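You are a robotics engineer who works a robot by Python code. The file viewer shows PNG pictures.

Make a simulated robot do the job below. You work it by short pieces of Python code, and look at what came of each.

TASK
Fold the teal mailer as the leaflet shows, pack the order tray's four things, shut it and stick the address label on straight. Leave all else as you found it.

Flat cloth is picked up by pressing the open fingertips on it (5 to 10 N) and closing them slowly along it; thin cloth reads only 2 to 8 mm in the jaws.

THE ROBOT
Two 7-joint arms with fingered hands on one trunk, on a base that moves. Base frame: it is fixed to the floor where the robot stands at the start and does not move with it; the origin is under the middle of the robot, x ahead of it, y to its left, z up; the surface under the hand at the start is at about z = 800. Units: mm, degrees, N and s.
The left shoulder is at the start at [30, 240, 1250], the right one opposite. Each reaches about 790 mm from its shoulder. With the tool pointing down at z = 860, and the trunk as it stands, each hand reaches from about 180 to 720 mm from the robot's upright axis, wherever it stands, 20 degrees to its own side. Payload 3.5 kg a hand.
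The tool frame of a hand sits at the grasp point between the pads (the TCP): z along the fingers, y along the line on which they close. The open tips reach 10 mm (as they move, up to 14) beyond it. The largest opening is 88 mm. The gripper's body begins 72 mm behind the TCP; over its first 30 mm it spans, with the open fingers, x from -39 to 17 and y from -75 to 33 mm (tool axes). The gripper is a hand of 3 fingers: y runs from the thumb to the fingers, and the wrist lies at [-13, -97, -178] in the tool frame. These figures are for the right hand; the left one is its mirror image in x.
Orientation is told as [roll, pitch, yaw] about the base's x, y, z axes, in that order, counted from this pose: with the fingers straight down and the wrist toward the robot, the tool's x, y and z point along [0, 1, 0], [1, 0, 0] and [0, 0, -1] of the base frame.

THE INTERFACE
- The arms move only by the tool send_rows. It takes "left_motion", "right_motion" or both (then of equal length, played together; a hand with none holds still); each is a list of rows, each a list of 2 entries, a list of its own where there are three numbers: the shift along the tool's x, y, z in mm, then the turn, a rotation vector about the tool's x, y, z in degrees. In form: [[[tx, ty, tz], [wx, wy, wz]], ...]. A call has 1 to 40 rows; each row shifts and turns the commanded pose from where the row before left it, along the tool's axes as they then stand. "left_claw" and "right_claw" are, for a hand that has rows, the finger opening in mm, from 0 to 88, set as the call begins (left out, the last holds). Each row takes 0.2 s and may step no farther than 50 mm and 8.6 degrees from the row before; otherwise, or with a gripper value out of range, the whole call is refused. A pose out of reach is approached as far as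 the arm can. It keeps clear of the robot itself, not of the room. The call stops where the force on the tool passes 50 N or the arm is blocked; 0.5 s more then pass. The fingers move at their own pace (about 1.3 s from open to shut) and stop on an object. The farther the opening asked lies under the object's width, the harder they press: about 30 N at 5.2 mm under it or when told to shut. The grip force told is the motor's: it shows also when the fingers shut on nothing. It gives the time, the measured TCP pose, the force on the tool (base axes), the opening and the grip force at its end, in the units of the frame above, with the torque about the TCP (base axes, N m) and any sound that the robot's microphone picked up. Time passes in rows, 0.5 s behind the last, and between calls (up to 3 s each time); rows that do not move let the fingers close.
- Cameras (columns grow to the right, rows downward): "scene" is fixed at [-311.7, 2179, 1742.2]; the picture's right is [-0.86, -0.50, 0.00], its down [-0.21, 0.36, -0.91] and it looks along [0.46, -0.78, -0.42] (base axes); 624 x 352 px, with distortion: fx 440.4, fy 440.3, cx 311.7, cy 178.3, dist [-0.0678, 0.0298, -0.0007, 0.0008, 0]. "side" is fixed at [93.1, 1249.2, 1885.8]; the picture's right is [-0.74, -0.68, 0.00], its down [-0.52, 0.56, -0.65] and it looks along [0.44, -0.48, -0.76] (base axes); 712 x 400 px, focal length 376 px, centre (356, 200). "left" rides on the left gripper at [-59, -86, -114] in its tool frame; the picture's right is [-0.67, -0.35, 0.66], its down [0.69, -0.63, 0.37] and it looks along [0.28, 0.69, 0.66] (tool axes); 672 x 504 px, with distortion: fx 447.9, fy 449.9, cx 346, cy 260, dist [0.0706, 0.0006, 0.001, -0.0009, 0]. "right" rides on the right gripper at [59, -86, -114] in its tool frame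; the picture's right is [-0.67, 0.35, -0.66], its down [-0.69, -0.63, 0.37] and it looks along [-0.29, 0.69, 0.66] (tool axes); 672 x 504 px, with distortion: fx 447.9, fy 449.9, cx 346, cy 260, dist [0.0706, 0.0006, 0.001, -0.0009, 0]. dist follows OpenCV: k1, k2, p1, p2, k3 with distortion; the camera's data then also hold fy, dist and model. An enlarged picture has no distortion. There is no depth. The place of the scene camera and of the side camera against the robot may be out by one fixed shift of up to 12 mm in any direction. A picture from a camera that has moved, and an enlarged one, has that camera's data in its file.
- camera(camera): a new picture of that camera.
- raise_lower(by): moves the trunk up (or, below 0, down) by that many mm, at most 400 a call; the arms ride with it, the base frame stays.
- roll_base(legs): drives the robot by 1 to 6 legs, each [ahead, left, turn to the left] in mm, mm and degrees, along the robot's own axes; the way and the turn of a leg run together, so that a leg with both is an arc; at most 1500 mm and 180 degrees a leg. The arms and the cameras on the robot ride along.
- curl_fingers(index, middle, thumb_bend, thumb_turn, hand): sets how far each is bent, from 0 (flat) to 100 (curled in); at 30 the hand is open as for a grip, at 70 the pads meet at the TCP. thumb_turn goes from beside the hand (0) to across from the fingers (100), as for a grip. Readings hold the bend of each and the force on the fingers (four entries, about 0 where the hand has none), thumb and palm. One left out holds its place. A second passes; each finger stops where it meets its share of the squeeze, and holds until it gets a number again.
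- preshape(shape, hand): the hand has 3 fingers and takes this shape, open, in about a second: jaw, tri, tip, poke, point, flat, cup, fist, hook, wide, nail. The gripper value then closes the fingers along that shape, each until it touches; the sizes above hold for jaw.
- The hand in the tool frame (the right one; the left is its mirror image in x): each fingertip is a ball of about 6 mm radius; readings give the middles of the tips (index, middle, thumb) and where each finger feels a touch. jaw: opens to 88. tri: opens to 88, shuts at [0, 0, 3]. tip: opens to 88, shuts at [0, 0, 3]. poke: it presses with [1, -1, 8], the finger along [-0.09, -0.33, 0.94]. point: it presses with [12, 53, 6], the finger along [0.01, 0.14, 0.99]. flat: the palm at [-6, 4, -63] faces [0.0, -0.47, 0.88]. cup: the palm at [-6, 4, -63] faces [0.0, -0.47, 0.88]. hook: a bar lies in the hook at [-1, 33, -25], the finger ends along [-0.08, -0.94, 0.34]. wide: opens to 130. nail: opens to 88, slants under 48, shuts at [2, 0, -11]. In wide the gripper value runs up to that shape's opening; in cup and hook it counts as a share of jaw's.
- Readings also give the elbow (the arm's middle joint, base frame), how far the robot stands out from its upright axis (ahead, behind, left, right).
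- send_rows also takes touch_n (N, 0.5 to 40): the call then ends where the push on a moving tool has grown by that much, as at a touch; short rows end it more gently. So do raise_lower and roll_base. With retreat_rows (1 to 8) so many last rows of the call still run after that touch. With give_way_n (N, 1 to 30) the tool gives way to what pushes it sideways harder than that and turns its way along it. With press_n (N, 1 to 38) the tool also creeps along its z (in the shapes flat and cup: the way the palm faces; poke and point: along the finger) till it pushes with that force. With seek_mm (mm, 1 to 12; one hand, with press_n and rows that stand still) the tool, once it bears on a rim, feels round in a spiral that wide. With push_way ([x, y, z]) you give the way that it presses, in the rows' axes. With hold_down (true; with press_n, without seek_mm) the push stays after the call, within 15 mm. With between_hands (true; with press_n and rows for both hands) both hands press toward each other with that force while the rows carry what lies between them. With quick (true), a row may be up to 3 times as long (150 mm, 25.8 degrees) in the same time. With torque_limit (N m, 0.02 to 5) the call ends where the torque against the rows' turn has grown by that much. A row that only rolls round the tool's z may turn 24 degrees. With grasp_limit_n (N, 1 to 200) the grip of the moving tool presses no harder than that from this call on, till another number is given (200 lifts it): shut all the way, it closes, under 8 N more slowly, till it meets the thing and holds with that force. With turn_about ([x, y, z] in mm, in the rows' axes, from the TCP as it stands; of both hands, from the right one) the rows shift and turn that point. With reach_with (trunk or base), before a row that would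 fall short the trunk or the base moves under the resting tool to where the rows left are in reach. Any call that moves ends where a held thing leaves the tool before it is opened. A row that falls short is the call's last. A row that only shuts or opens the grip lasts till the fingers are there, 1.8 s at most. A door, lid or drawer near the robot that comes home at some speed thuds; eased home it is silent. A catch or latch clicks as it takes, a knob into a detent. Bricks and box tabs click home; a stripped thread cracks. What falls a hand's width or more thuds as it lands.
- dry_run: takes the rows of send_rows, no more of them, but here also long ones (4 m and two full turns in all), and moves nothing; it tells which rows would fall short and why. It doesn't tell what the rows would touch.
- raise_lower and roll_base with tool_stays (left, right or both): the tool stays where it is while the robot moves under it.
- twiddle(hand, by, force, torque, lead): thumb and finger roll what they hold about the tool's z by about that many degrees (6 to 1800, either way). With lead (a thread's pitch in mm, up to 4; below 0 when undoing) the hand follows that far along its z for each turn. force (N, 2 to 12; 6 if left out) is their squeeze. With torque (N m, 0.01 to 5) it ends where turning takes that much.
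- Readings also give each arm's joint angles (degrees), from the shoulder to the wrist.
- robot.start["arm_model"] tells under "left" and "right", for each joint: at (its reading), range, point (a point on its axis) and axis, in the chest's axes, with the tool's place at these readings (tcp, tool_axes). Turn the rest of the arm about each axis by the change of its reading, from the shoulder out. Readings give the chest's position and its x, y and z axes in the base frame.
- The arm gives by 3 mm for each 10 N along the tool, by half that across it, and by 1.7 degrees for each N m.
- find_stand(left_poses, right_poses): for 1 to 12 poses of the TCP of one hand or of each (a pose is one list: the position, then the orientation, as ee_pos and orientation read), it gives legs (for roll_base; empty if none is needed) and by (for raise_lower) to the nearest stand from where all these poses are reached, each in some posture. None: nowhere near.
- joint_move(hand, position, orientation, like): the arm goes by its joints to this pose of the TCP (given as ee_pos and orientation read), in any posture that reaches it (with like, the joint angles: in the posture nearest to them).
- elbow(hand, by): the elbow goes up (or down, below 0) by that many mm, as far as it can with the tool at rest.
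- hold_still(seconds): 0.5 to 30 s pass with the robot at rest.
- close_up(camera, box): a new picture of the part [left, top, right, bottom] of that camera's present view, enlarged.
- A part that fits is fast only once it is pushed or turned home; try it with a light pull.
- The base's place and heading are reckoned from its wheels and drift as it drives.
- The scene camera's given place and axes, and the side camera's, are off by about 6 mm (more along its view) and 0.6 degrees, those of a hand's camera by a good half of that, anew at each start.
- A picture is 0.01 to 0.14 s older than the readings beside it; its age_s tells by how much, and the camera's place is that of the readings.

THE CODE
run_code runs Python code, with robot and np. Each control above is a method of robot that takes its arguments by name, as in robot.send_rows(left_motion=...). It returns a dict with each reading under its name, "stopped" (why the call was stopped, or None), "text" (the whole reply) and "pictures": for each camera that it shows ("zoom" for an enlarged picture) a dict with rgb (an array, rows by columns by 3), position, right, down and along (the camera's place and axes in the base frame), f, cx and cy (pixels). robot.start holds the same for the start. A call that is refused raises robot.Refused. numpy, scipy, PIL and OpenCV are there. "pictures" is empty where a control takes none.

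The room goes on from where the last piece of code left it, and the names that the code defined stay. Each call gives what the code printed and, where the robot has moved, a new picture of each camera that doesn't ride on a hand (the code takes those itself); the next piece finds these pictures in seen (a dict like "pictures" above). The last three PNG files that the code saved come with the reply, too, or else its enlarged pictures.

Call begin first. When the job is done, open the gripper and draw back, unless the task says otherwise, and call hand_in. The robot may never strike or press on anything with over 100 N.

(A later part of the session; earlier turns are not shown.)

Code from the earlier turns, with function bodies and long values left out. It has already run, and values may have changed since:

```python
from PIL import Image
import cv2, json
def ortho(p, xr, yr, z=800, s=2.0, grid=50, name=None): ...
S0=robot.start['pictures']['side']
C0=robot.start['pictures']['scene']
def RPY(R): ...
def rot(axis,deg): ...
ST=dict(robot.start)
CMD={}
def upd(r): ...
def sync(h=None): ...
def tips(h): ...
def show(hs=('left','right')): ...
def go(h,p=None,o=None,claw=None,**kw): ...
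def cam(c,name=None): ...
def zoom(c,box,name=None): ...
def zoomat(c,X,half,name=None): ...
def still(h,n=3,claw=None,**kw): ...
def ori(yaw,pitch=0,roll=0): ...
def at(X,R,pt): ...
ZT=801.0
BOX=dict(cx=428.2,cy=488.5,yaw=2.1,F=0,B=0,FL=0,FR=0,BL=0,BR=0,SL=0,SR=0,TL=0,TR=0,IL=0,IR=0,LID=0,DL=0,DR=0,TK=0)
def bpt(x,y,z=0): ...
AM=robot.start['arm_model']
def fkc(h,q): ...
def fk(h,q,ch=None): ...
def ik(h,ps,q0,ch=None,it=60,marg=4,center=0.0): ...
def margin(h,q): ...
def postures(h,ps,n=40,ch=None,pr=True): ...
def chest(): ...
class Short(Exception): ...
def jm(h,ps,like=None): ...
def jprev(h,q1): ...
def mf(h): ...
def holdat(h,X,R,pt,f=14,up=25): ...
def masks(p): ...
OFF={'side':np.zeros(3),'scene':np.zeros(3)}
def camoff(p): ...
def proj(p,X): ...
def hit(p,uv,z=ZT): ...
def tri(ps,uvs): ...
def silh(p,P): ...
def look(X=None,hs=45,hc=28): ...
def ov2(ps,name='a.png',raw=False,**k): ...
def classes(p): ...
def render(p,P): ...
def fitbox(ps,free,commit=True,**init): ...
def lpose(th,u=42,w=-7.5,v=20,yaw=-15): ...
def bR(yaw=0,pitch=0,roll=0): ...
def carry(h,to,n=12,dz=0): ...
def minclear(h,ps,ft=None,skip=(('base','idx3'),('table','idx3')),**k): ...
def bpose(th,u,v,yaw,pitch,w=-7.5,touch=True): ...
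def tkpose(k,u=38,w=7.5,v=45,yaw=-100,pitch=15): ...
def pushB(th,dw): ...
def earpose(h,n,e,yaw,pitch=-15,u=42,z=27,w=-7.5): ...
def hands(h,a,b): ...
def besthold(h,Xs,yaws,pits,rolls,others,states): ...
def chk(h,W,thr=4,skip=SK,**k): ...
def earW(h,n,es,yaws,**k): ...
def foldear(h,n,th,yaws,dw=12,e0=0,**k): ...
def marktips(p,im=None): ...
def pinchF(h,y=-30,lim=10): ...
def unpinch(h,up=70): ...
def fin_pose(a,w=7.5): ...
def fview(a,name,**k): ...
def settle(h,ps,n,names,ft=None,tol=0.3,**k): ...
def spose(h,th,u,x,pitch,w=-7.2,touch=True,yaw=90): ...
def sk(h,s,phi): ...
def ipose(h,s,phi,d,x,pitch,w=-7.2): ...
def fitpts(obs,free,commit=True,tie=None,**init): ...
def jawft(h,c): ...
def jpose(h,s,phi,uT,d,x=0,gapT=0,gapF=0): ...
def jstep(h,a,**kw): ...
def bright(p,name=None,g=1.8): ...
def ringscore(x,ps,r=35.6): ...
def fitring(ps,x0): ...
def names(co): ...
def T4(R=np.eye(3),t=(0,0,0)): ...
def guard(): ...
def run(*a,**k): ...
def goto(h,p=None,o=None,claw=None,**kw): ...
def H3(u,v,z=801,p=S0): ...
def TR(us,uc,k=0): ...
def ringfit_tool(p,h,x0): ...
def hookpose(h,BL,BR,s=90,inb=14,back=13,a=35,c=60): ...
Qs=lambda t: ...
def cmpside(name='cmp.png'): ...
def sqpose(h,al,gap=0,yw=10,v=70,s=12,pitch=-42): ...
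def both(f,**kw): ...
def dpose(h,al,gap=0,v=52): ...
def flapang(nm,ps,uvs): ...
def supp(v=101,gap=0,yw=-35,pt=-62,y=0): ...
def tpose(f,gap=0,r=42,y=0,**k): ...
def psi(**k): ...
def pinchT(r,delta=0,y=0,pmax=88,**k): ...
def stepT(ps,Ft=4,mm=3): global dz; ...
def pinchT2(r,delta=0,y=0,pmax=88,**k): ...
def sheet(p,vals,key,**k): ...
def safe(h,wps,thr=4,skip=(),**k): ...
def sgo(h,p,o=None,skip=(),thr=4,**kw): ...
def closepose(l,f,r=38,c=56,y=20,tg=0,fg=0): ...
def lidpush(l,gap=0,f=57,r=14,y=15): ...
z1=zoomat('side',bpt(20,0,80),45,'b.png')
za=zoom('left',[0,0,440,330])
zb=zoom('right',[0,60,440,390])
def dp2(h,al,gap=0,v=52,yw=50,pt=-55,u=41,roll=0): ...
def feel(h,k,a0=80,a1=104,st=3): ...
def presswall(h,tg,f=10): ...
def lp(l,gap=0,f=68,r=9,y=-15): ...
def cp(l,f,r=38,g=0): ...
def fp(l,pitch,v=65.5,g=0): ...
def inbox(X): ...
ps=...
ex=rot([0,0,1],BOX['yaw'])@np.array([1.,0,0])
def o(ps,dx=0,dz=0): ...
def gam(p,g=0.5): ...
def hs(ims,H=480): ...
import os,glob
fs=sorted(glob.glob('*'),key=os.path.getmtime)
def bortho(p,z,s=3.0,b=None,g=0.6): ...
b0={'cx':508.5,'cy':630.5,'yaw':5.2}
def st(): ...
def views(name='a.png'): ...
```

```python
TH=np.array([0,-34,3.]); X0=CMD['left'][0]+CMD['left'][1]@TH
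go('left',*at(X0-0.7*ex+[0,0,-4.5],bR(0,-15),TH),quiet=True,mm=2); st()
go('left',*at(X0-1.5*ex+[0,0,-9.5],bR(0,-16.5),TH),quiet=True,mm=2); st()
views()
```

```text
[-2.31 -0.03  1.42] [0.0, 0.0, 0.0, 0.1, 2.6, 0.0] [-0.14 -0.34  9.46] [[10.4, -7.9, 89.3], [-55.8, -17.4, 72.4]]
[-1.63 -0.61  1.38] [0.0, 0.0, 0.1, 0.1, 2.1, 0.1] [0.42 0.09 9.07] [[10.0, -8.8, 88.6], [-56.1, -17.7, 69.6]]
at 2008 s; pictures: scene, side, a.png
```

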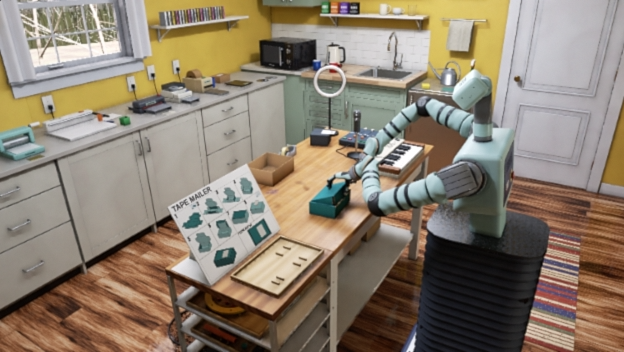

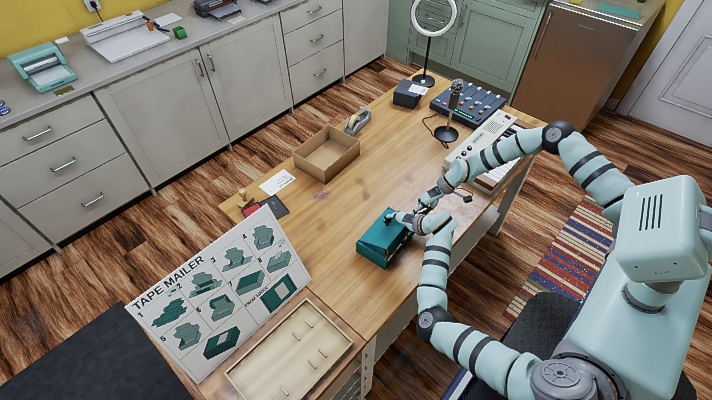

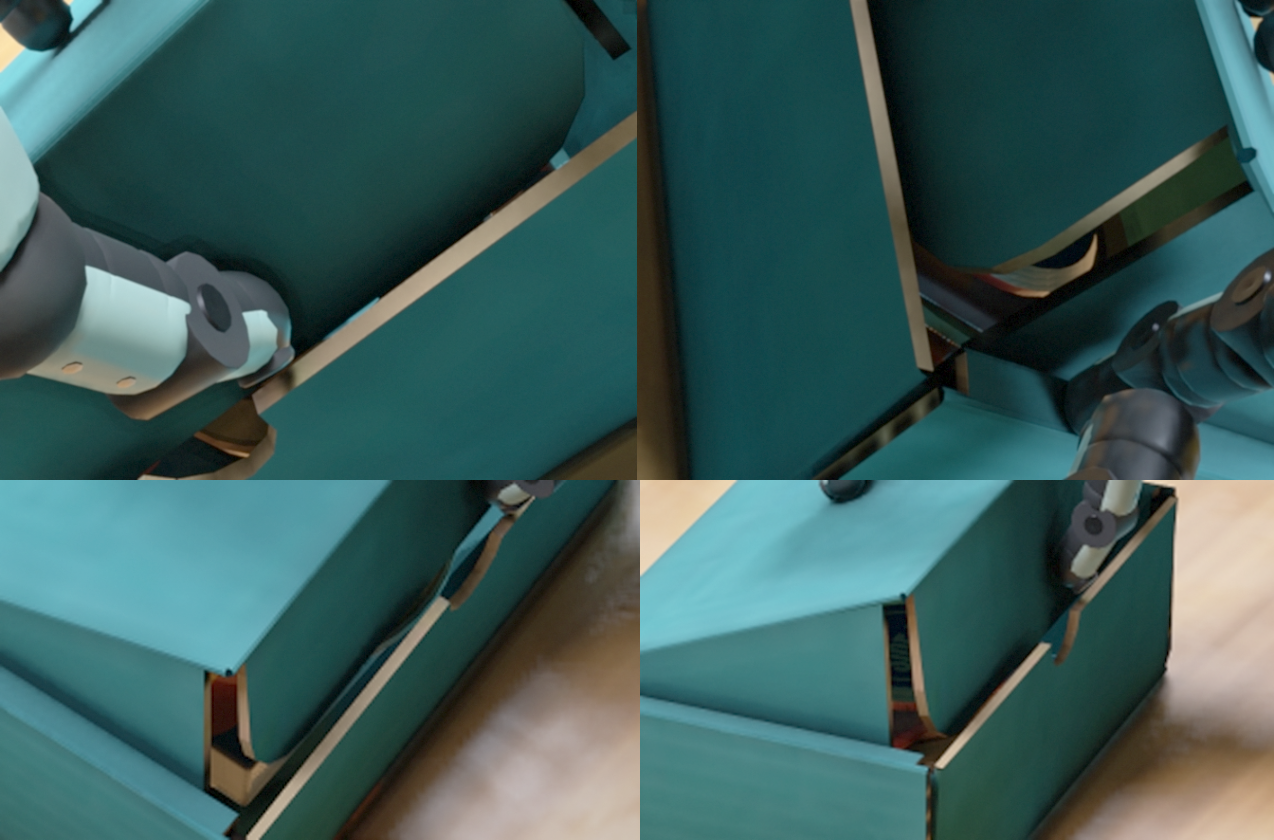

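```python
FI=np.array([0,34,3.]); X0=CMD['left'][0]+CMD['left'][1]@FI; print(inbox(X0))
for dx,dz,pt in[(-1,-3,-13.5),(-2.5,-6,-9.5),(-4,-9,-4),(-5.5,-12,1)]:
    go('left',*at(X0+dx*ex+[0,0,dz],bR(0,pt),FI),quiet=True,mm=2,deg=2); st()
    if np.linalg.norm(mf('left'))>9: break
views()
```

```text
[ 12.  -19.1  86. ]
[-0.61  0.29  3.  ] [2.3, 2.6, 0.0, 0.0, 3.0, 0.0] [-0.13  0.31  9.24] [[7.3, -7.8, 85.8], [-59.0, -18.9, 70.0]]
[-0.15 -0.44  2.55] [0.8, 2.3, 0.1, 0.0, 1.8, 0.0] [0.1  0.42 9.59] [[8.5, -9.1, 81.2], [-60.1, -18.7, 69.7]]
[0.97 0.12 2.28] [0.0, 2.5, 0.0, 0.0, 0.0, 0.1] [-0.42  0.58 10.62] [[6.2, -9.6, 78.4], [-63.5, -19.4, 74.9]]
[0.47 0.63 1.94] [0.0, 0.4, 0.0, 0.0, 0.0, 0.0] [-0.38  0.01  2.59] [[5.4, -10.0, 72.6], [-62.2, -18.6, 74.5]]
at 2015 s; pictures: scene, side, a.png
```

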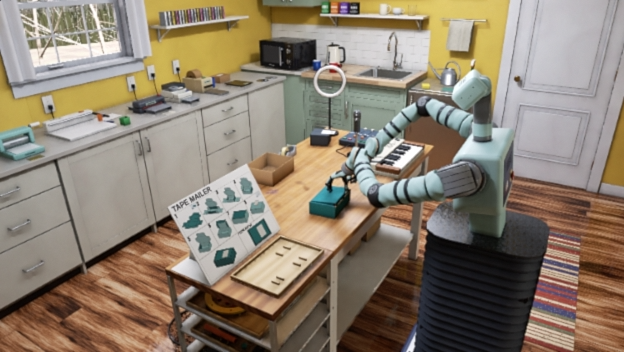

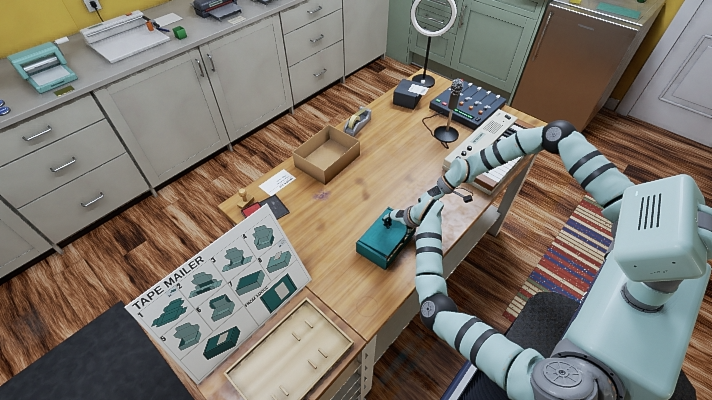

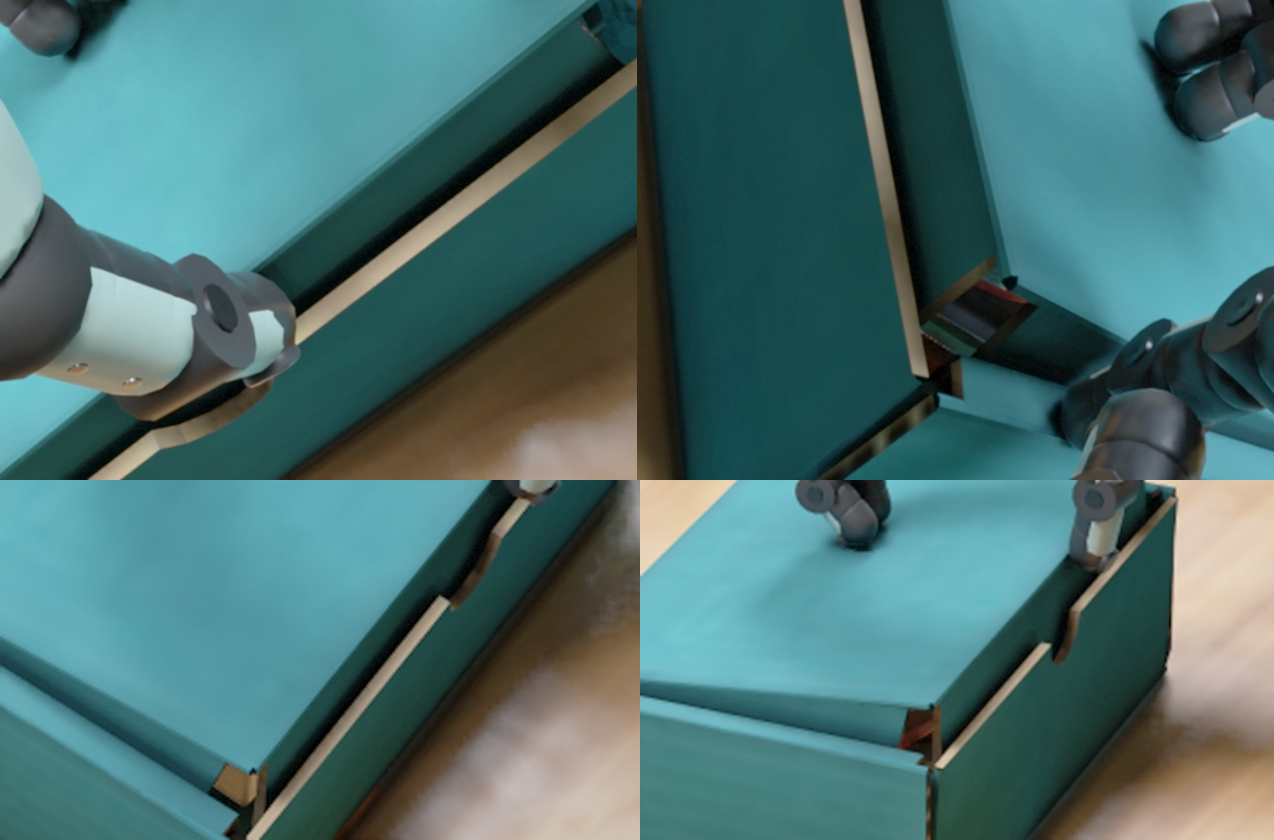

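```python
show('right'); ey=rot([0,0,1],BOX['yaw'])@np.array([0,1.,0])
sync('right'); go('right',CMD['right'][0]+[0,0,5],quiet=True); go('right',CMD['right'][0]-12*ey+[0,0,12],quiet=True); show('right'); st()
for dx,dz,pt in[(-6.5,-15,3),(-7,-18,4),(-7.3,-20.5,5),(-7.5,-23,6)]:
    r=go('left',*at(X0+dx*ex+[0,0,dz],bR(0,pt),FI),quiet=True,mm=2,deg=2); st(); print([s for s in r['text'].split('\n') if 'sound' in s.lower() or 'heard' in s.lower()])
    if np.linalg.norm(mf('left'))>8: break
views()
```

```text
R p [464.1 487.1 860.2] o [ 0.6 -6.4 56. ] F [-1.4, -0.7, 3.4] gap 80.5 gf 0.0 ff [2.9, 0.0, 0.1, 0.0, 0.0, 0.0] cmd-err [-1.7  0.6  4.7]
R p [464.6 474.3 877.7] o [ 0.5 -6.2 56.1] F [-0.2, 0.6, -0.6] gap 0.0 gf 0.0 ff [0.0, 0.0, 0.0, 0.0, 0.0, 0.0] cmd-err [-0.7 -0.9  0.5]
[-0.41 -0.27  0.86] [0.0, 1.4, 0.0, 0.1, 0.0, 0.0] [ 0.08  0.15 -0.19] [[7.2, -11.2, 72.9], [-62.1, -18.6, 74.9]]
[ 0.3  -0.55  1.61] [1.6, 0.1, 0.0, 0.1, 0.0, 0.0] [ 0.11 -0.13 -0.3 ] [[6.3, -9.7, 70.3], [-62.7, -18.1, 74.3]]
[]
[0.11 0.12 1.97] [0.0, 1.7, 0.0, 0.0, 0.0, 0.0] [ 0.07 -0.11 -0.23] [[5.7, -9.0, 66.3], [-63.3, -17.4, 71.2]]
[]
[ 0.23 -0.61  1.41] [0.0, 1.5, 0.0, 0.0, 0.1, 0.0] [-0.47 -0.11  0.  ] [[5.4, -10.8, 65.7], [-63.4, -19.1, 71.8]]
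[]
[ 1.08 -0.22  5.13] [2.4, 3.6, 0.1, 0.0, 0.0, 0.0] [-0.1   0.24 -0.18] [[5.2, -9.5, 65.3], [-63.1, -17.8, 72.5]]
[]
at 2022 s; pictures: scene, side, a.png
```

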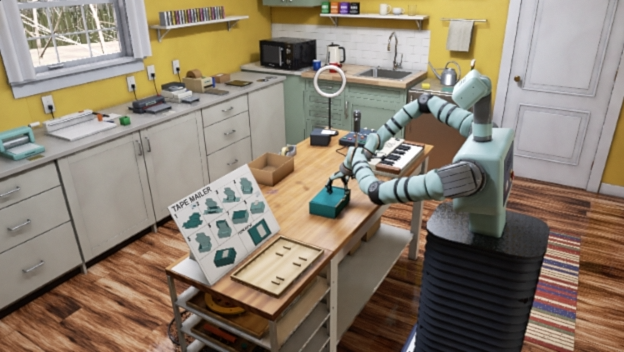

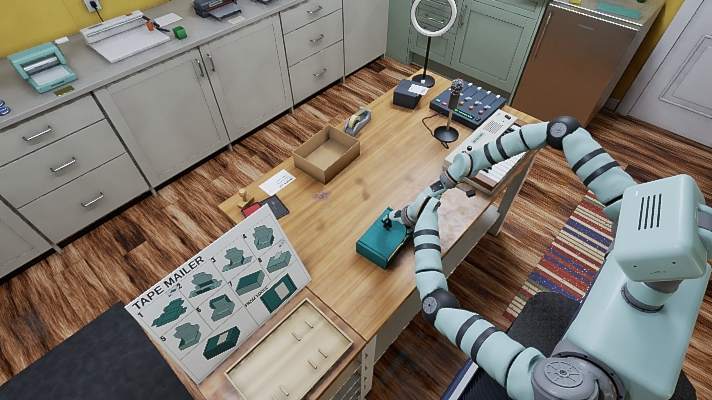

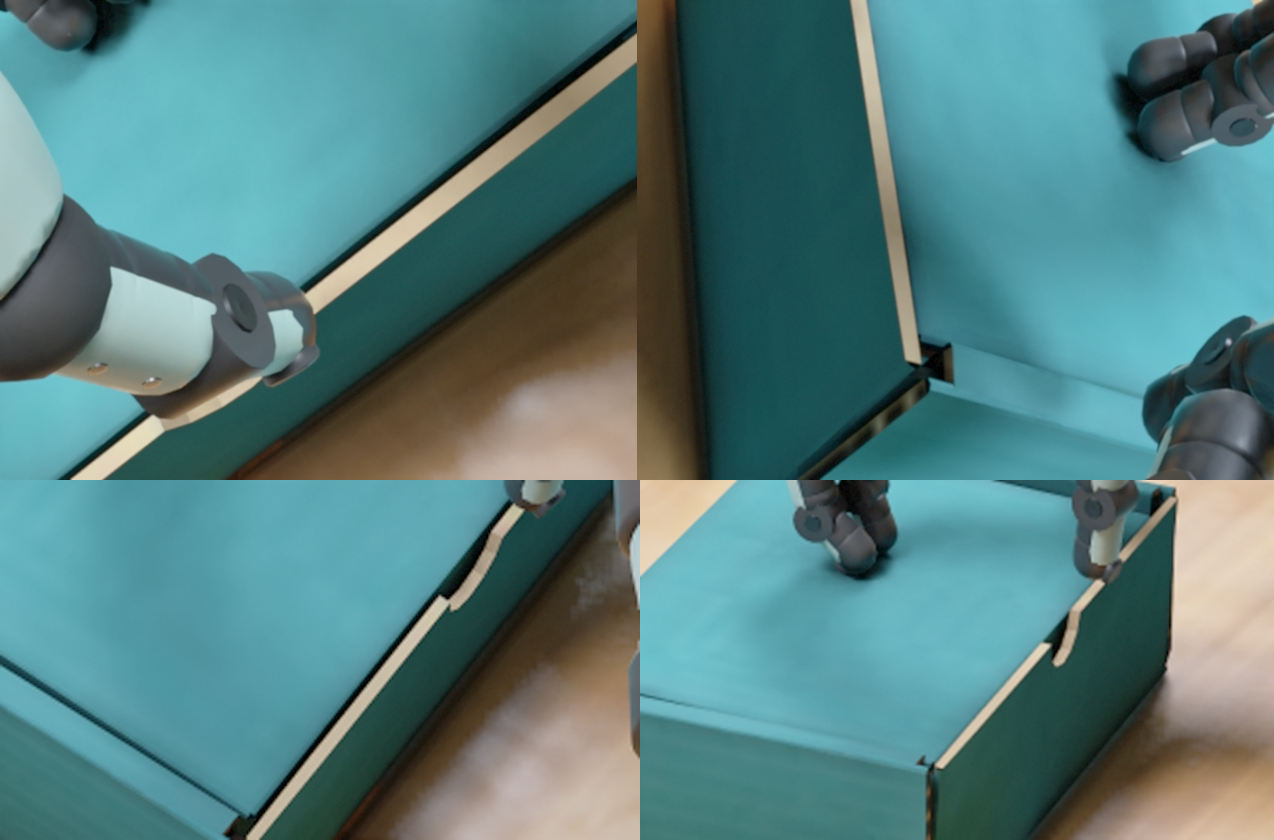

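```python
r=upd(robot.hold_still(seconds=20)); st()
for dz in(2,2,3,3,5,10):
    go('left',CMD['left'][0]+[0,0,dz],quiet=True,mm=1.5); st()
views()
sa=zoomat('side',bpt(0,0,50),32); sb=zoomat('scene',bpt(0,0,50),22); ov2([sa,sb],'b.png',raw=True)
```

```text
[-0.15  0.18  4.45] [0.4, 4.7, 0.0, 0.1, 0.0, 0.0] [-0.23  0.26 -0.28] [[4.2, -10.5, 64.7], [-64.1, -18.8, 72.0]]
[-0.71  1.47  3.28] [0.0, 3.2, 0.0, 0.1, 0.0, 0.1] [-0.07  0.28  0.6 ] [[4.4, -11.1, 64.0], [-64.2, -19.2, 72.5]]
[ 0.59  0.11 -0.04] [0.0, 0.0, 0.1, 0.0, 0.1, 0.0] [0.21 0.43 0.29] [[6.4, -10.3, 64.6], [-61.8, -17.9, 73.8]]
[ 0.43  0.01 -0.63] [0.0, 0.0, 0.0, 0.1, 0.0, 0.0] [ 0.05 -0.07  0.34] [[3.4, -10.7, 67.4], [-64.7, -18.3, 76.6]]
[-0.32 -0.03  0.2 ] [0.1, 0.0, 0.0, 0.0, 0.1, 0.0] [-0.24  0.38 -0.32] [[4.2, -12.6, 70.9], [-63.9, -20.2, 80.1]]
[ 0.46  0.47 -0.18] [0.0, 0.1, 0.0, 0.1, 0.1, 0.1] [-0.64  0.22  0.11] [[4.2, -12.2, 75.9], [-64.0, -19.8, 85.1]]
[-0.27 -0.23 -0.12] [0.0, 0.0, 0.0, 0.0, 0.0, 0.0] [0.03 0.56 0.13] [[4.7, -11.4, 84.9], [-63.4, -19.0, 94.1]]
at 2050 s; pictures: scene, side, a.png, b.png
```

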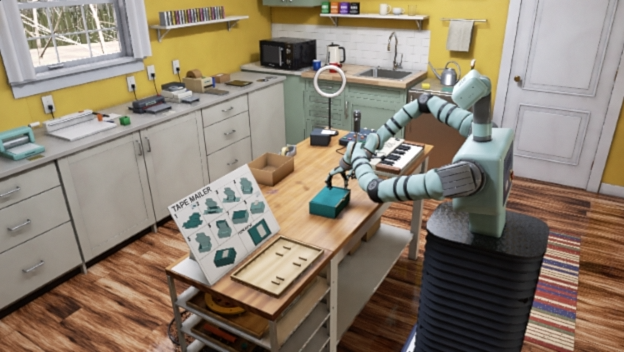

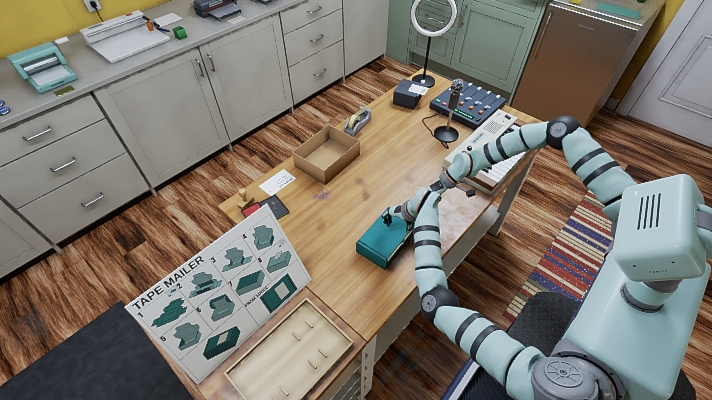

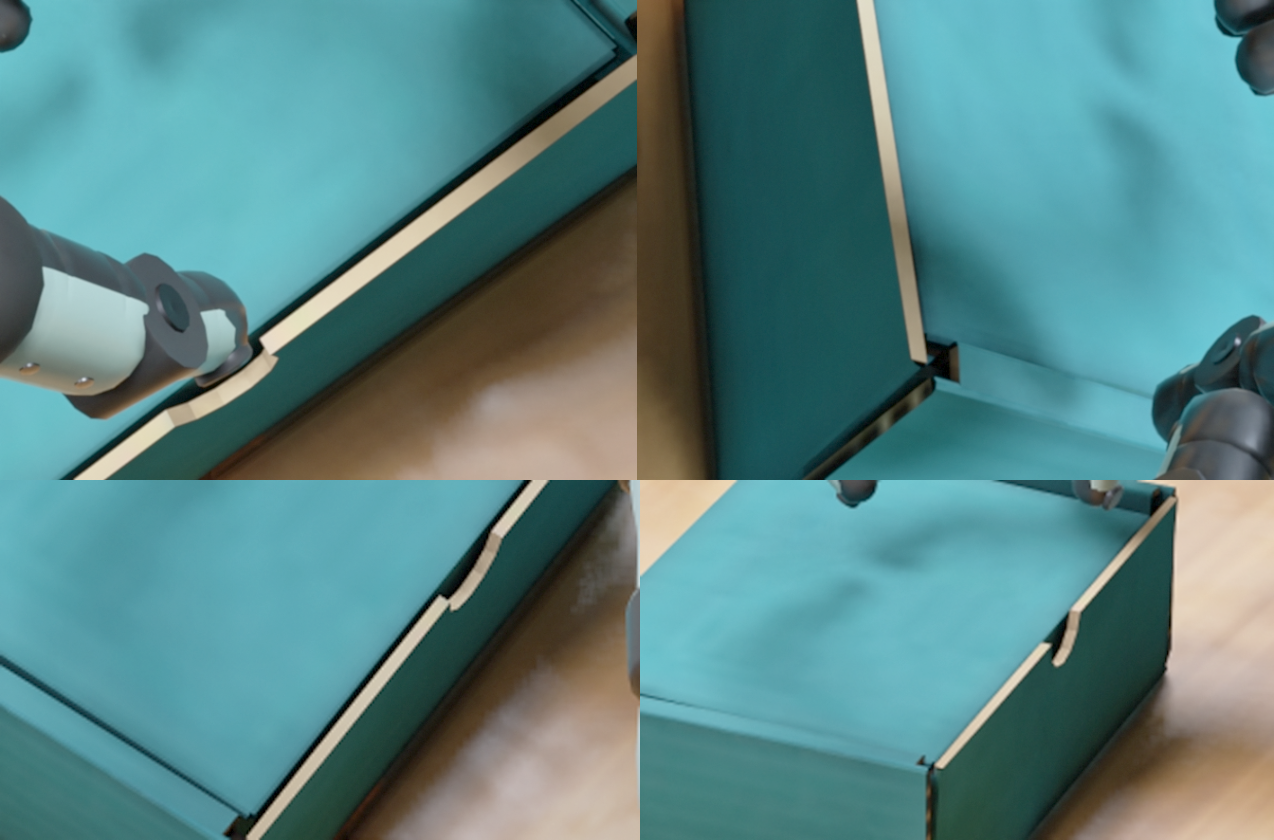

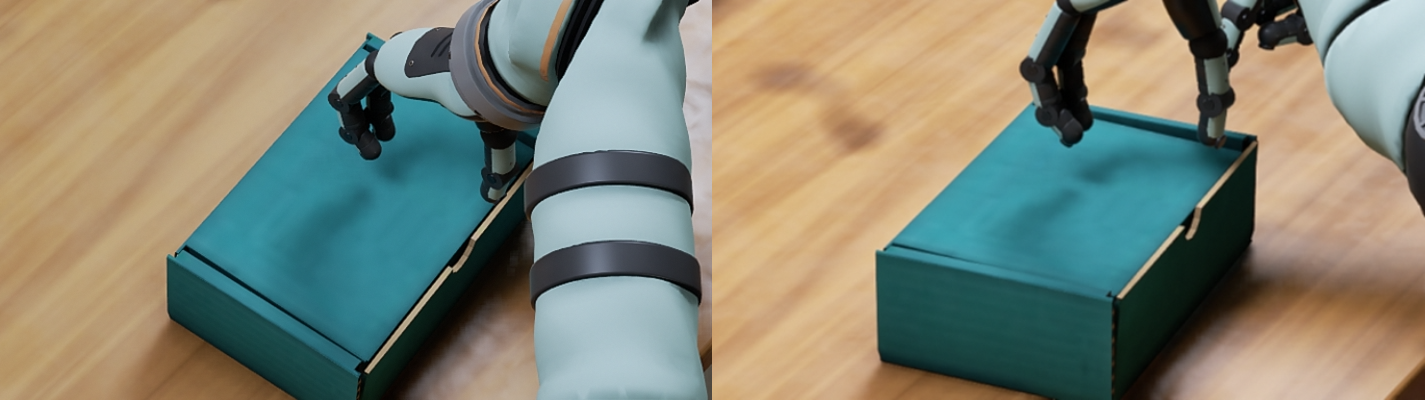

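```python
BOX.update(LID=95,TK=87)
sync()
go('left',CMD['left'][0]+[0,0,50],quiet=True); go('right',CMD['right'][0]+[-10,-30,60],quiet=True)
sync()
run(left=[(np.array([330,850,1030.]),ori(0,-25))],right=[(np.array([330,440,1030.]),ori(0,-25))],quiet=True); show('left'); show('right')
ps=look(bpt(0,0,30),40,28); b=fitbox(ps,['cx','cy','yaw','B']); ov2(ps,'a.png',only=['LID','F','SL','TL','TR','B'])
z2=zoom('side',[225,240,315,330],'b.png'); z3=zoom('side',[375,65,445,115],'c.png')
```

```text
Traceback (most recent call last):
  File "code246", line 5, in <module>
    run(left=[(np.array([330,850,1030.]),ori(0,-25))],right=[(np.array([330,440,1030.]),ori(0,-25))],quiet=True); show('left'); show('right')
    ~~~^^^^^^^^^^^^^^^^^^^^^^^^^^^^^^^^^^^^^^^^^^^^^^^^^^^^^^^^^^^^^^^^^^^^^^^^^^^^^^^^^^^^^^^^^^^^^^^^^^^^^^^^^
  File "code139", line 9, in run
    guard(); return _run0(*a,**k)
                    ~~~~~^^^^^^^^
  File "code28", line 16, in run
    if 'fall short' in t: raise Short('dry: '+t[:500])
                          ^^^^^^^^^^^^^^^^^^^^^^^^^^^^
Short: dry: right hand would fall short: row 10 (row 10: joint 4 at its end (1 is at the shoulder); short by 5.0 mm and 2.0 degrees; another posture of the arm reaches the last pose; with reach_with the robot looks for a place from which the rows are in reach)
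left fingertips at the last pose, as now bent (base frame): [[361.0, 844.0, 1042.0], [362.0, 858.0, 1041.0], [298.0, 849.0, 1014.0]]
right fingertips at the last pose, as now bent (base frame): [[379.0, 452.0, 1053.0], [306.0, 434.0, 1072.0], [345.0,
at 2052 s; pictures: scene, side
```

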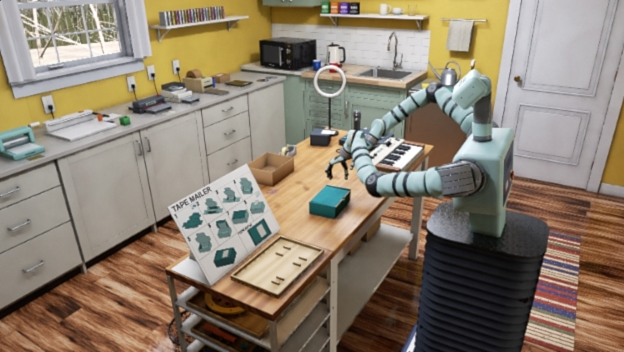

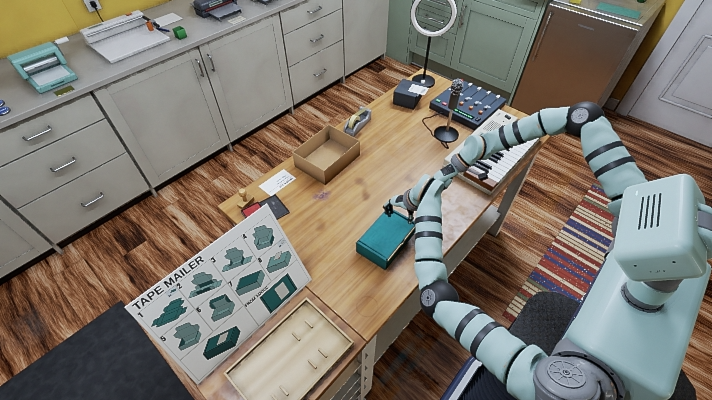

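```python
sync()
run(left=[(np.array([410,850,1030.]),ori(0,-25))],right=[(np.array([410,440,1030.]),ori(0,-25))],quiet=True); show('left'); show('right')
ps=look(bpt(0,0,30),40,28); b=fitbox(ps,['cx','cy','yaw','B']); ov2(ps,'a.png',only=['LID','F','SL','TL','TR','B'])
z2=zoom('side',[190,240,340,370],'b.png'); z3=zoom('side',[375,65,445,115],'c.png')
```

```text
L p [ 410.4  851.3 1029.1] o [  0.1 -25.    0.1] F [0.7, 0.5, 0.1] gap 56.1 gf 0.0 ff [0.0, 0.0, 0.0, 0.0, 0.0, 0.1] cmd-err [ 0.4  1.3 -0.9]
R p [ 412.3  442.7 1030.8] o [ -0.6 -24.9   0.4] F [-0.7, 1.2, 0.1] gap 0.0 gf 0.0 ff [0.1, 0.1, 0.1, 0.0, 0.0, 0.0] cmd-err [2.3 2.7 0.8]
{'cx': 510.6, 'cy': 633.7, 'yaw': 6.1, 'B': 96.3} cost -36.5 best -76.1
at 2055 s; pictures: scene, side, a.png, b.png, c.png
```

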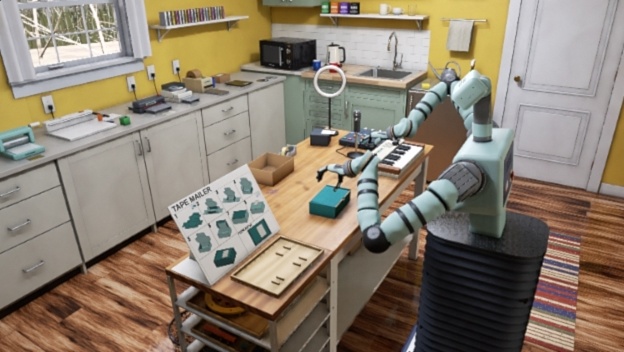

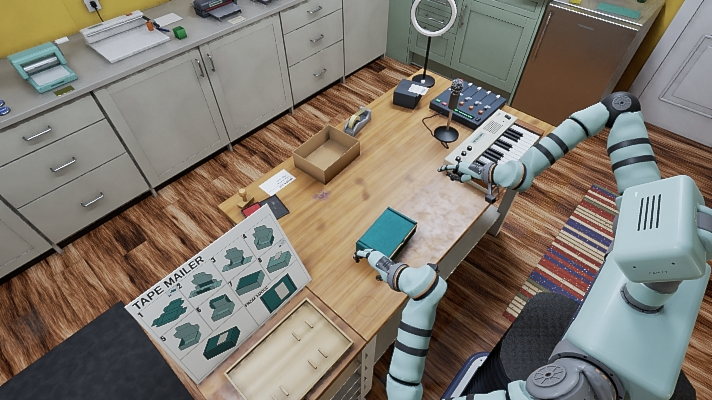

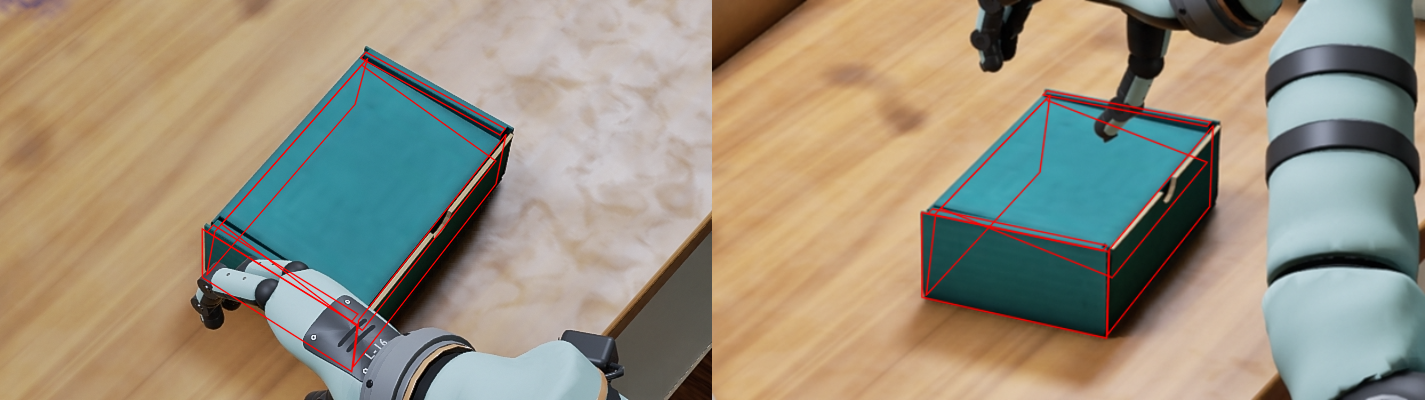

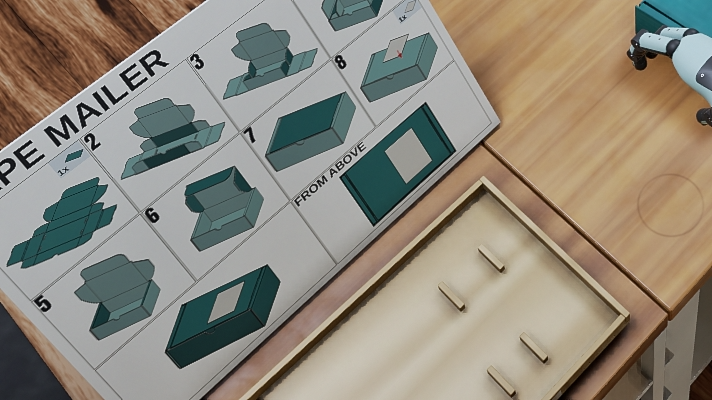

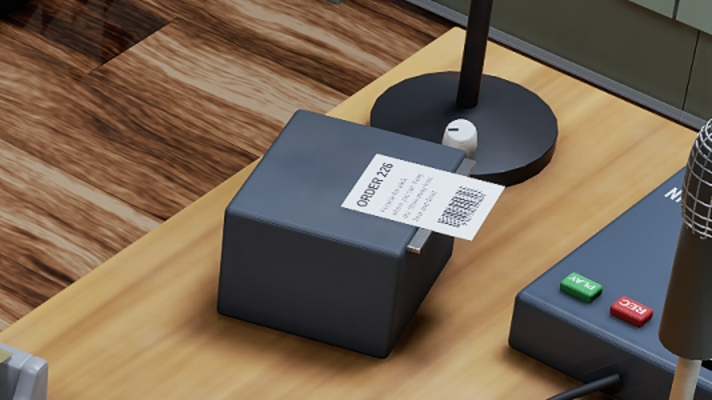

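```python
BOX.update(B=89,LID=93)
print(OFF)
Ls=zoom('side',[390,72,440,112]); Lc=zoom('scene',[303,118,349,150])
Image.fromarray(np.asarray(Ls['rgb']).astype(np.uint8)).save('a.png'); Image.fromarray(np.asarray(Lc['rgb']).astype(np.uint8)).save('b.png')
print(Ls['rgb'].shape,Lc['rgb'].shape)
```

```text
{'side': array([ 0.42474699, 10.30658832,  1.12004445]), 'scene': array([-16.73399603,   4.044691  ,  -1.40497312])}
(400, 712, 3) (350, 624, 3)
at 2055 s; pictures: a.png, b.png
```

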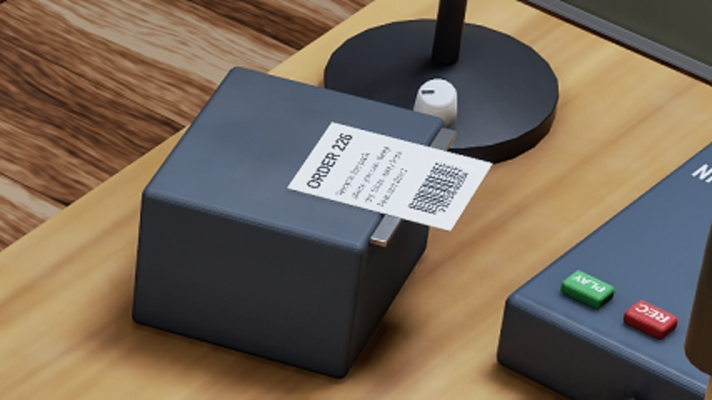

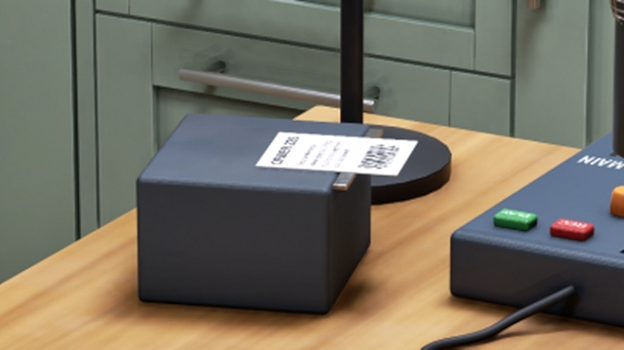

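```python
us=[(287.5,187.5),(331.5,122),(493,163),(450,231)]; uc=[(255,166.5),(279,131.5),(418.5,140.5),(397,175.5)]
LB=[]
for a,b in zip(us,uc):
    X,e=tri([Ls,Lc],[a,b]); LB.append(X); print(np.round(X,1),e)
LB=np.array(LB); print([round(np.linalg.norm(LB[i]-LB[(i+1)%4]),1) for i in range(4)])
for n,a,b in(('pr bl',(133,321),(138,299)),('pr fl',(346,378),(327,313)),('pr fl top',(362,248),(329,191)),('pr bl top',(141,195),(137,178)),('pr br top',(231,67),(187,114)),('mixer',(497,362),(451,294)),('mixtop',(506,298),(452,234))):
    X,e=tri([Ls,Lc],[a,b]); print(n,np.round(X,1),e)
sd=cam('side'); sc_=cam('scene')
ortho(sd,(300,1120),(-450,1000),z=ZT,s=0.95,grid=100,name='a.png')
m1=zoom('side',[420,65,500,150]); m2=zoom('scene',[330,100,400,170]); ov2([m1,m2],'b.png',raw=True); print(m1['rgb'].shape,m2['rgb'].shape)
print(ST.keys())
```

```text
[949.5 -60.  869.8] [3.1, 3.1]
[ 965.2 -115.3  871.9] [3.5, 3.5]
[ 887.8 -138.5  872.7] [3.4, 3.4]
[870.9 -80.5 871.9] [3.2, 3.2]
[np.float64(57.5), np.float64(80.8), np.float64(60.4), np.float64(81.3)]
pr bl [997.2 -12.  797.5] [3.0, 3.0]
pr fl [894.2 -45.4 797.5] [2.7, 2.7]
pr fl top [894.7 -45.1 869.4] [3.3, 3.3]
pr bl top [994.9  -6.8 871.2] [3.3, 3.3]
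pr br top [1031.4 -123.6  869.3] [4.4, 4.4]
mixer [ 846.6 -102.3  799.4] [3.4, 3.4]
mixtop [ 847.3 -102.1  835.2] [3.8, 3.8]
(400, 712, 3) (350, 624, 3)
dict_keys(['stopped', 'text', 'time', 'left_ee_pos', 'left_orientation', 'left_force', 'left_torque', 'left_finger_gap', 'left_gripper_force', 'left_shape', 'left_bend', 'left_finger forces', 'left_fingertips', 'left_joint angles', 'left_elbow', 'right_ee_pos', 'right_orientation', 'right_force', 'right_torque', 'right_finger_gap', 'right_gripper_force', 'right_shape', 'right_bend', 'right_finger forces', 'right_fingertips', 'right_joint angles', 'right_elbow', 'trunk travel left (down, up)', 'robot x, y, heading', 'stands out', 'chest position', 'chest axes', 'pictures', 'arm_model', "left joints allow a turn about the tool's z of", 'left_mean force', 'right_mean force', 'stopped in row 14 (left hand)', 'left_touch', "right joints allow a turn about the tool's z of", 'stopped in row 8 (right hand)', 'right_touch', 'stopped in row 5 (right hand)', 'stopped in row 9 (right hand)', 'stopped in row 7 (right hand)', 'left hand out of reach, approached as far as the arm can', 'stopped in row 6 (right hand)', 'stopped in row 7 (left hand)', 'heard', 'stopped in row 8 (left hand)', 'stopped in row 5 (left hand)', 'stopped in row 13 (left hand)', 'stopped in row 6 (left hand)', 'stopped in row 10 (left hand)', 'stopped in row 28 (left hand)', 'stopped in row 9 (left hand)', 'stopped in row 11 (left hand)', 'stopped in row 16 (left hand)', 'stopped in row 1 (left hand)'])
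at 2055 s; pictures: a.png, b.png
```

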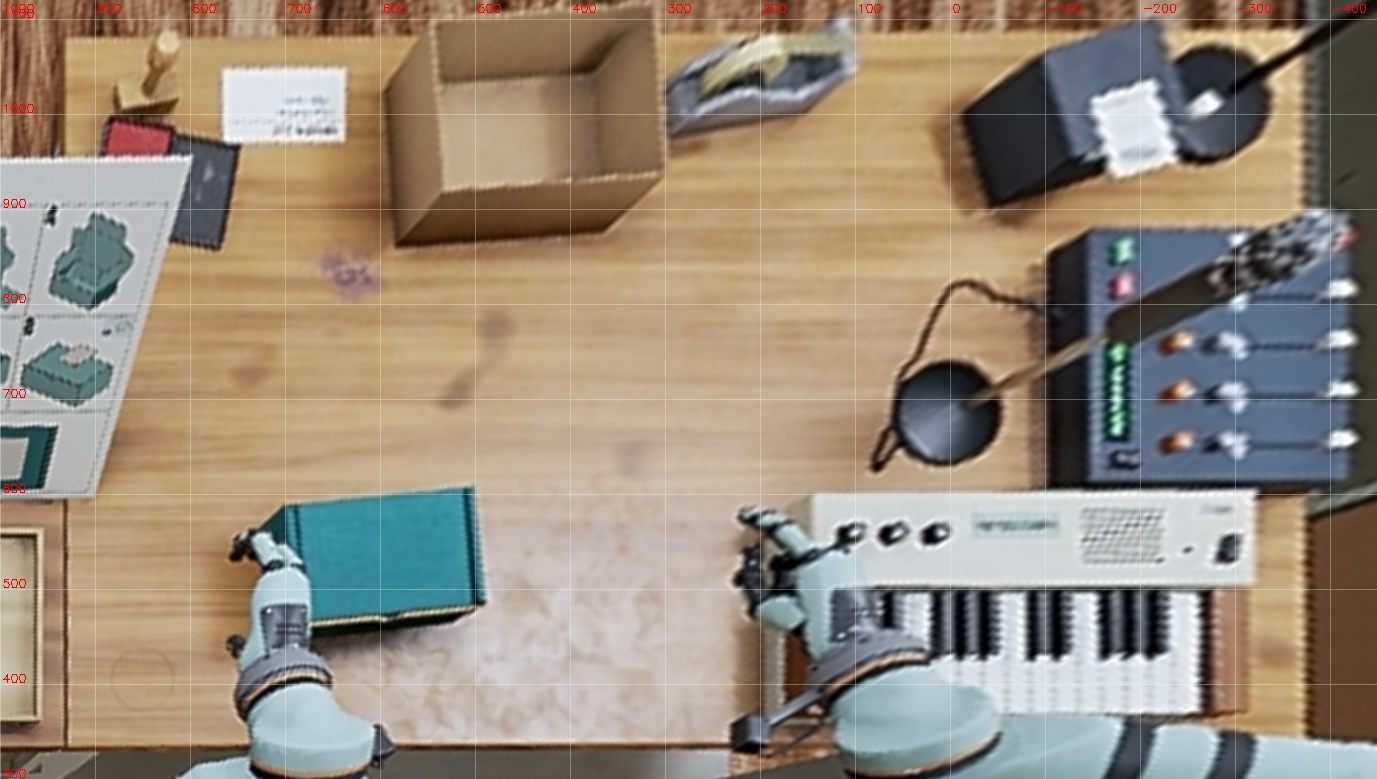

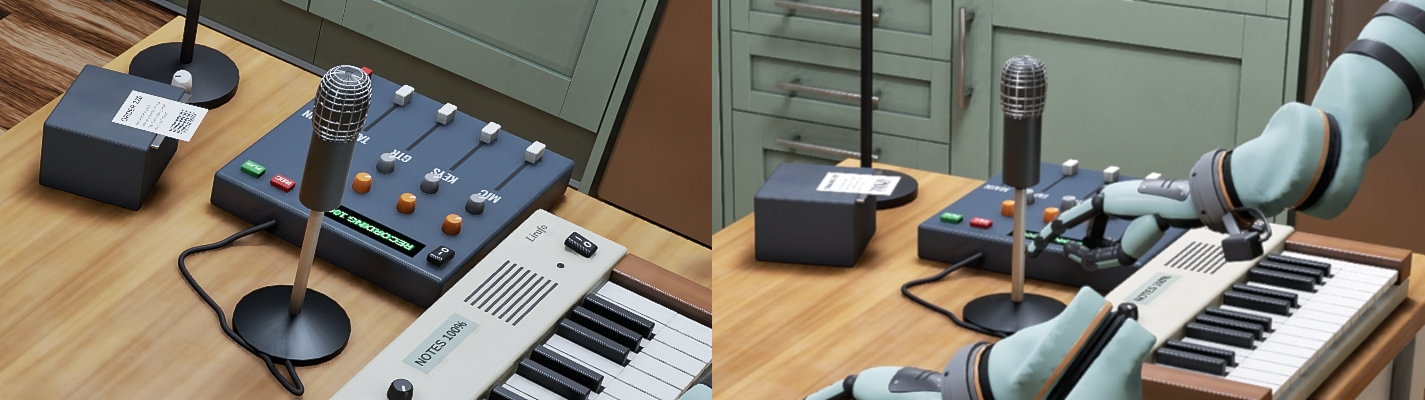

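```python
for k_ in('stands out','chest position','chest axes','trunk travel left (down, up)','robot x, y, heading','right_joint angles','right_elbow','left_elbow'): print(k_,ST[k_])
print({h:np.round(np.array(AM[h]['range'])).tolist() for h in AM}); print(np.round(AM['right']['point']))
for n,a,b in(('mic top',(343,68),(313*624/713,60*350/400)),('mic base',(293,325),(305*624/713,315*350/400)),('play',(253,166),(240*624/713,216*350/400)),('rec',(283,181),(269*624/713,222*350/400)),('knob o1',(362,176),(298*624/713,202*350/400))):
    X,e=tri([m1,m2],[a,b]); print(n,np.round(X,1),e)
def fs(h,ps):
    r=robot.find_stand(**{h+'_poses':[[*map(float,p[0]),*map(float,RPY(p[1]))] for p in ps]}); return r
G=np.array([891,-106,874.])
for yw,pt in((16,-45),(16,-50),(25,-45)):
    R=ori(yw,pt); d=rot([0,0,1],yw)@np.array([1.,0,0])
    try: r=fs('right',[(G,R),(G-50*d+[0,0,15],R),(G-30*d+[0,0,100],R)]); print(yw,pt,r['text'])
    except Exception as e: print(e)
```

```text
stands out [600.0, 260.0, 499.0, 503.0]
chest position [-117.2, 650.4, 1153.5]
chest axes [[0.9905, -0.0042, -0.1373], [0.0043, 1.0, 0.0001], [0.1373, -0.0006, 0.9905]]
trunk travel left (down, up) [-230.0, 224.0]
robot x, y, heading [-130.0, 650.4, -0.4]
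right_joint angles [123.4, 72.7, -123.7, 128.4, 43.0, -66.4, 131.6]
right_elbow [127.8, 220.6, 1305.6]
left_elbow [118.6, 1070.5, 997.1]
{'left': [[-66.0, 170.0], [-23.0, 147.0], [-147.0, 147.0], [2.0, 144.0], [-164.0, 164.0], [-164.0, 164.0], [-172.0, 172.0]], 'right': [[-66.0, 170.0], [-23.0, 147.0], [-147.0, 147.0], [2.0, 144.0], [-164.0, 164.0], [-164.0, 164.0], [-172.0, 172.0]]}
[[  20. -178.   -2.]
 [  28. -245.   -1.]
 [  62. -228.  -83.]
 [ 165. -176. -262.]
 [ 228. -145. -196.]
 [ 313. -105.  -26.]
 [ 349. -105.  -67.]]
mic top [ 688.5   -4.2 1064.5] [4.5, 4.5]
mic base [677.9   4.9 802.3] [2.0, 2.0]
play [ 821.  -128.7  842.4] [3.9, 3.9]
rec [ 785.9 -128.8  841.7] [3.3, 3.3]
knob o1 [ 737.5 -146.6  866.3] [18.2, 18.2]
16 -45 legs: [[225.0, -450.0, 0.0]]
by: -200.0
16 -50 legs: [[225.0, -450.0, 0.0]]
by: -200.0
25 -45 legs: [[225.0, -525.0, 0.0]]
by: -200.0
at 2055 s; pictures: scene, side
```

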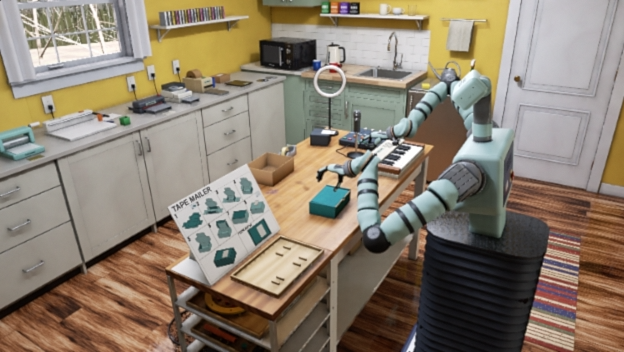

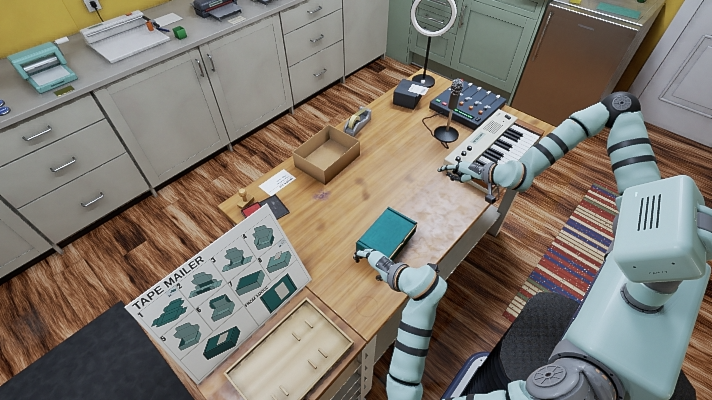

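```python
b1=zoom('scene',[300,150,624,352]); b2=zoom('side',[380,180,712,400])
ov2([b1,b2],'a.png',raw=True)
ov2([S0,C0],'b.png',raw=True)
print(robot.start['text'][:2500])
```

```text
time: 0.0
left_ee_pos: [453.2, 343.5, 1028.9]
left_orientation: [0.0, 0.1, 0.0]
left_force: [0.5, 0.1, 0.6]
left_torque: [0.0, 0.01, -0.01]
left_finger_gap: 87.8
left_gripper_force: 0.0
left_shape: jaw
left_bend: [30.0, 30.0, 30.0, 97.0]
left_finger forces: [0.0, 0.1, 0.0, 0.1, 0.1, 0.0]
left_fingertips: [[-4.5, 48.6, 1.6], [8.4, 50.4, 2.8], [-0.6, -50.0, 1.0]]
left_joint angles: [15.7, 52.2, 0.4, 123.5, 77.7, -107.4, 63.6]
left_elbow: [116.5, 472.9, 1080.1]
right_ee_pos: [429.4, -82.0, 1025.8]
right_orientation: [0.0, 0.2, -0.2]
right_force: [-0.6, 0.4, -0.3]
right_torque: [0.01, 0.02, 0.01]
right_finger_gap: 87.2
right_gripper_force: 0.0
right_shape: jaw
right_bend: [30.0, 30.0, 30.0, 97.0]
right_finger forces: [0.0, 0.0, 0.1, 0.0, 0.0, 0.0]
right_fingertips: [[5.2, 49.0, 2.3], [-9.2, 49.6, 2.1], [0.2, -49.7, 1.3]]
right_joint angles: [23.9, -9.6, -17.0, 126.0, 39.6, -145.3, 71.6]
right_elbow: [153.3, -168.6, 983.6]
trunk travel left (down, up): [-325.0, 129.0]
robot x, y, heading: [-1.3, 4.3, -0.1]
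stands out: [517.0, 248.0, 556.0, 302.0]
chest position: [3.6, 5.2, 1252.8]
chest axes: [[0.9981, -0.0005, -0.0616], [0.0002, 1.0, -0.0043], [0.0616, 0.0043, 0.9981]]
at 2055 s; pictures: a.png, b.png
```

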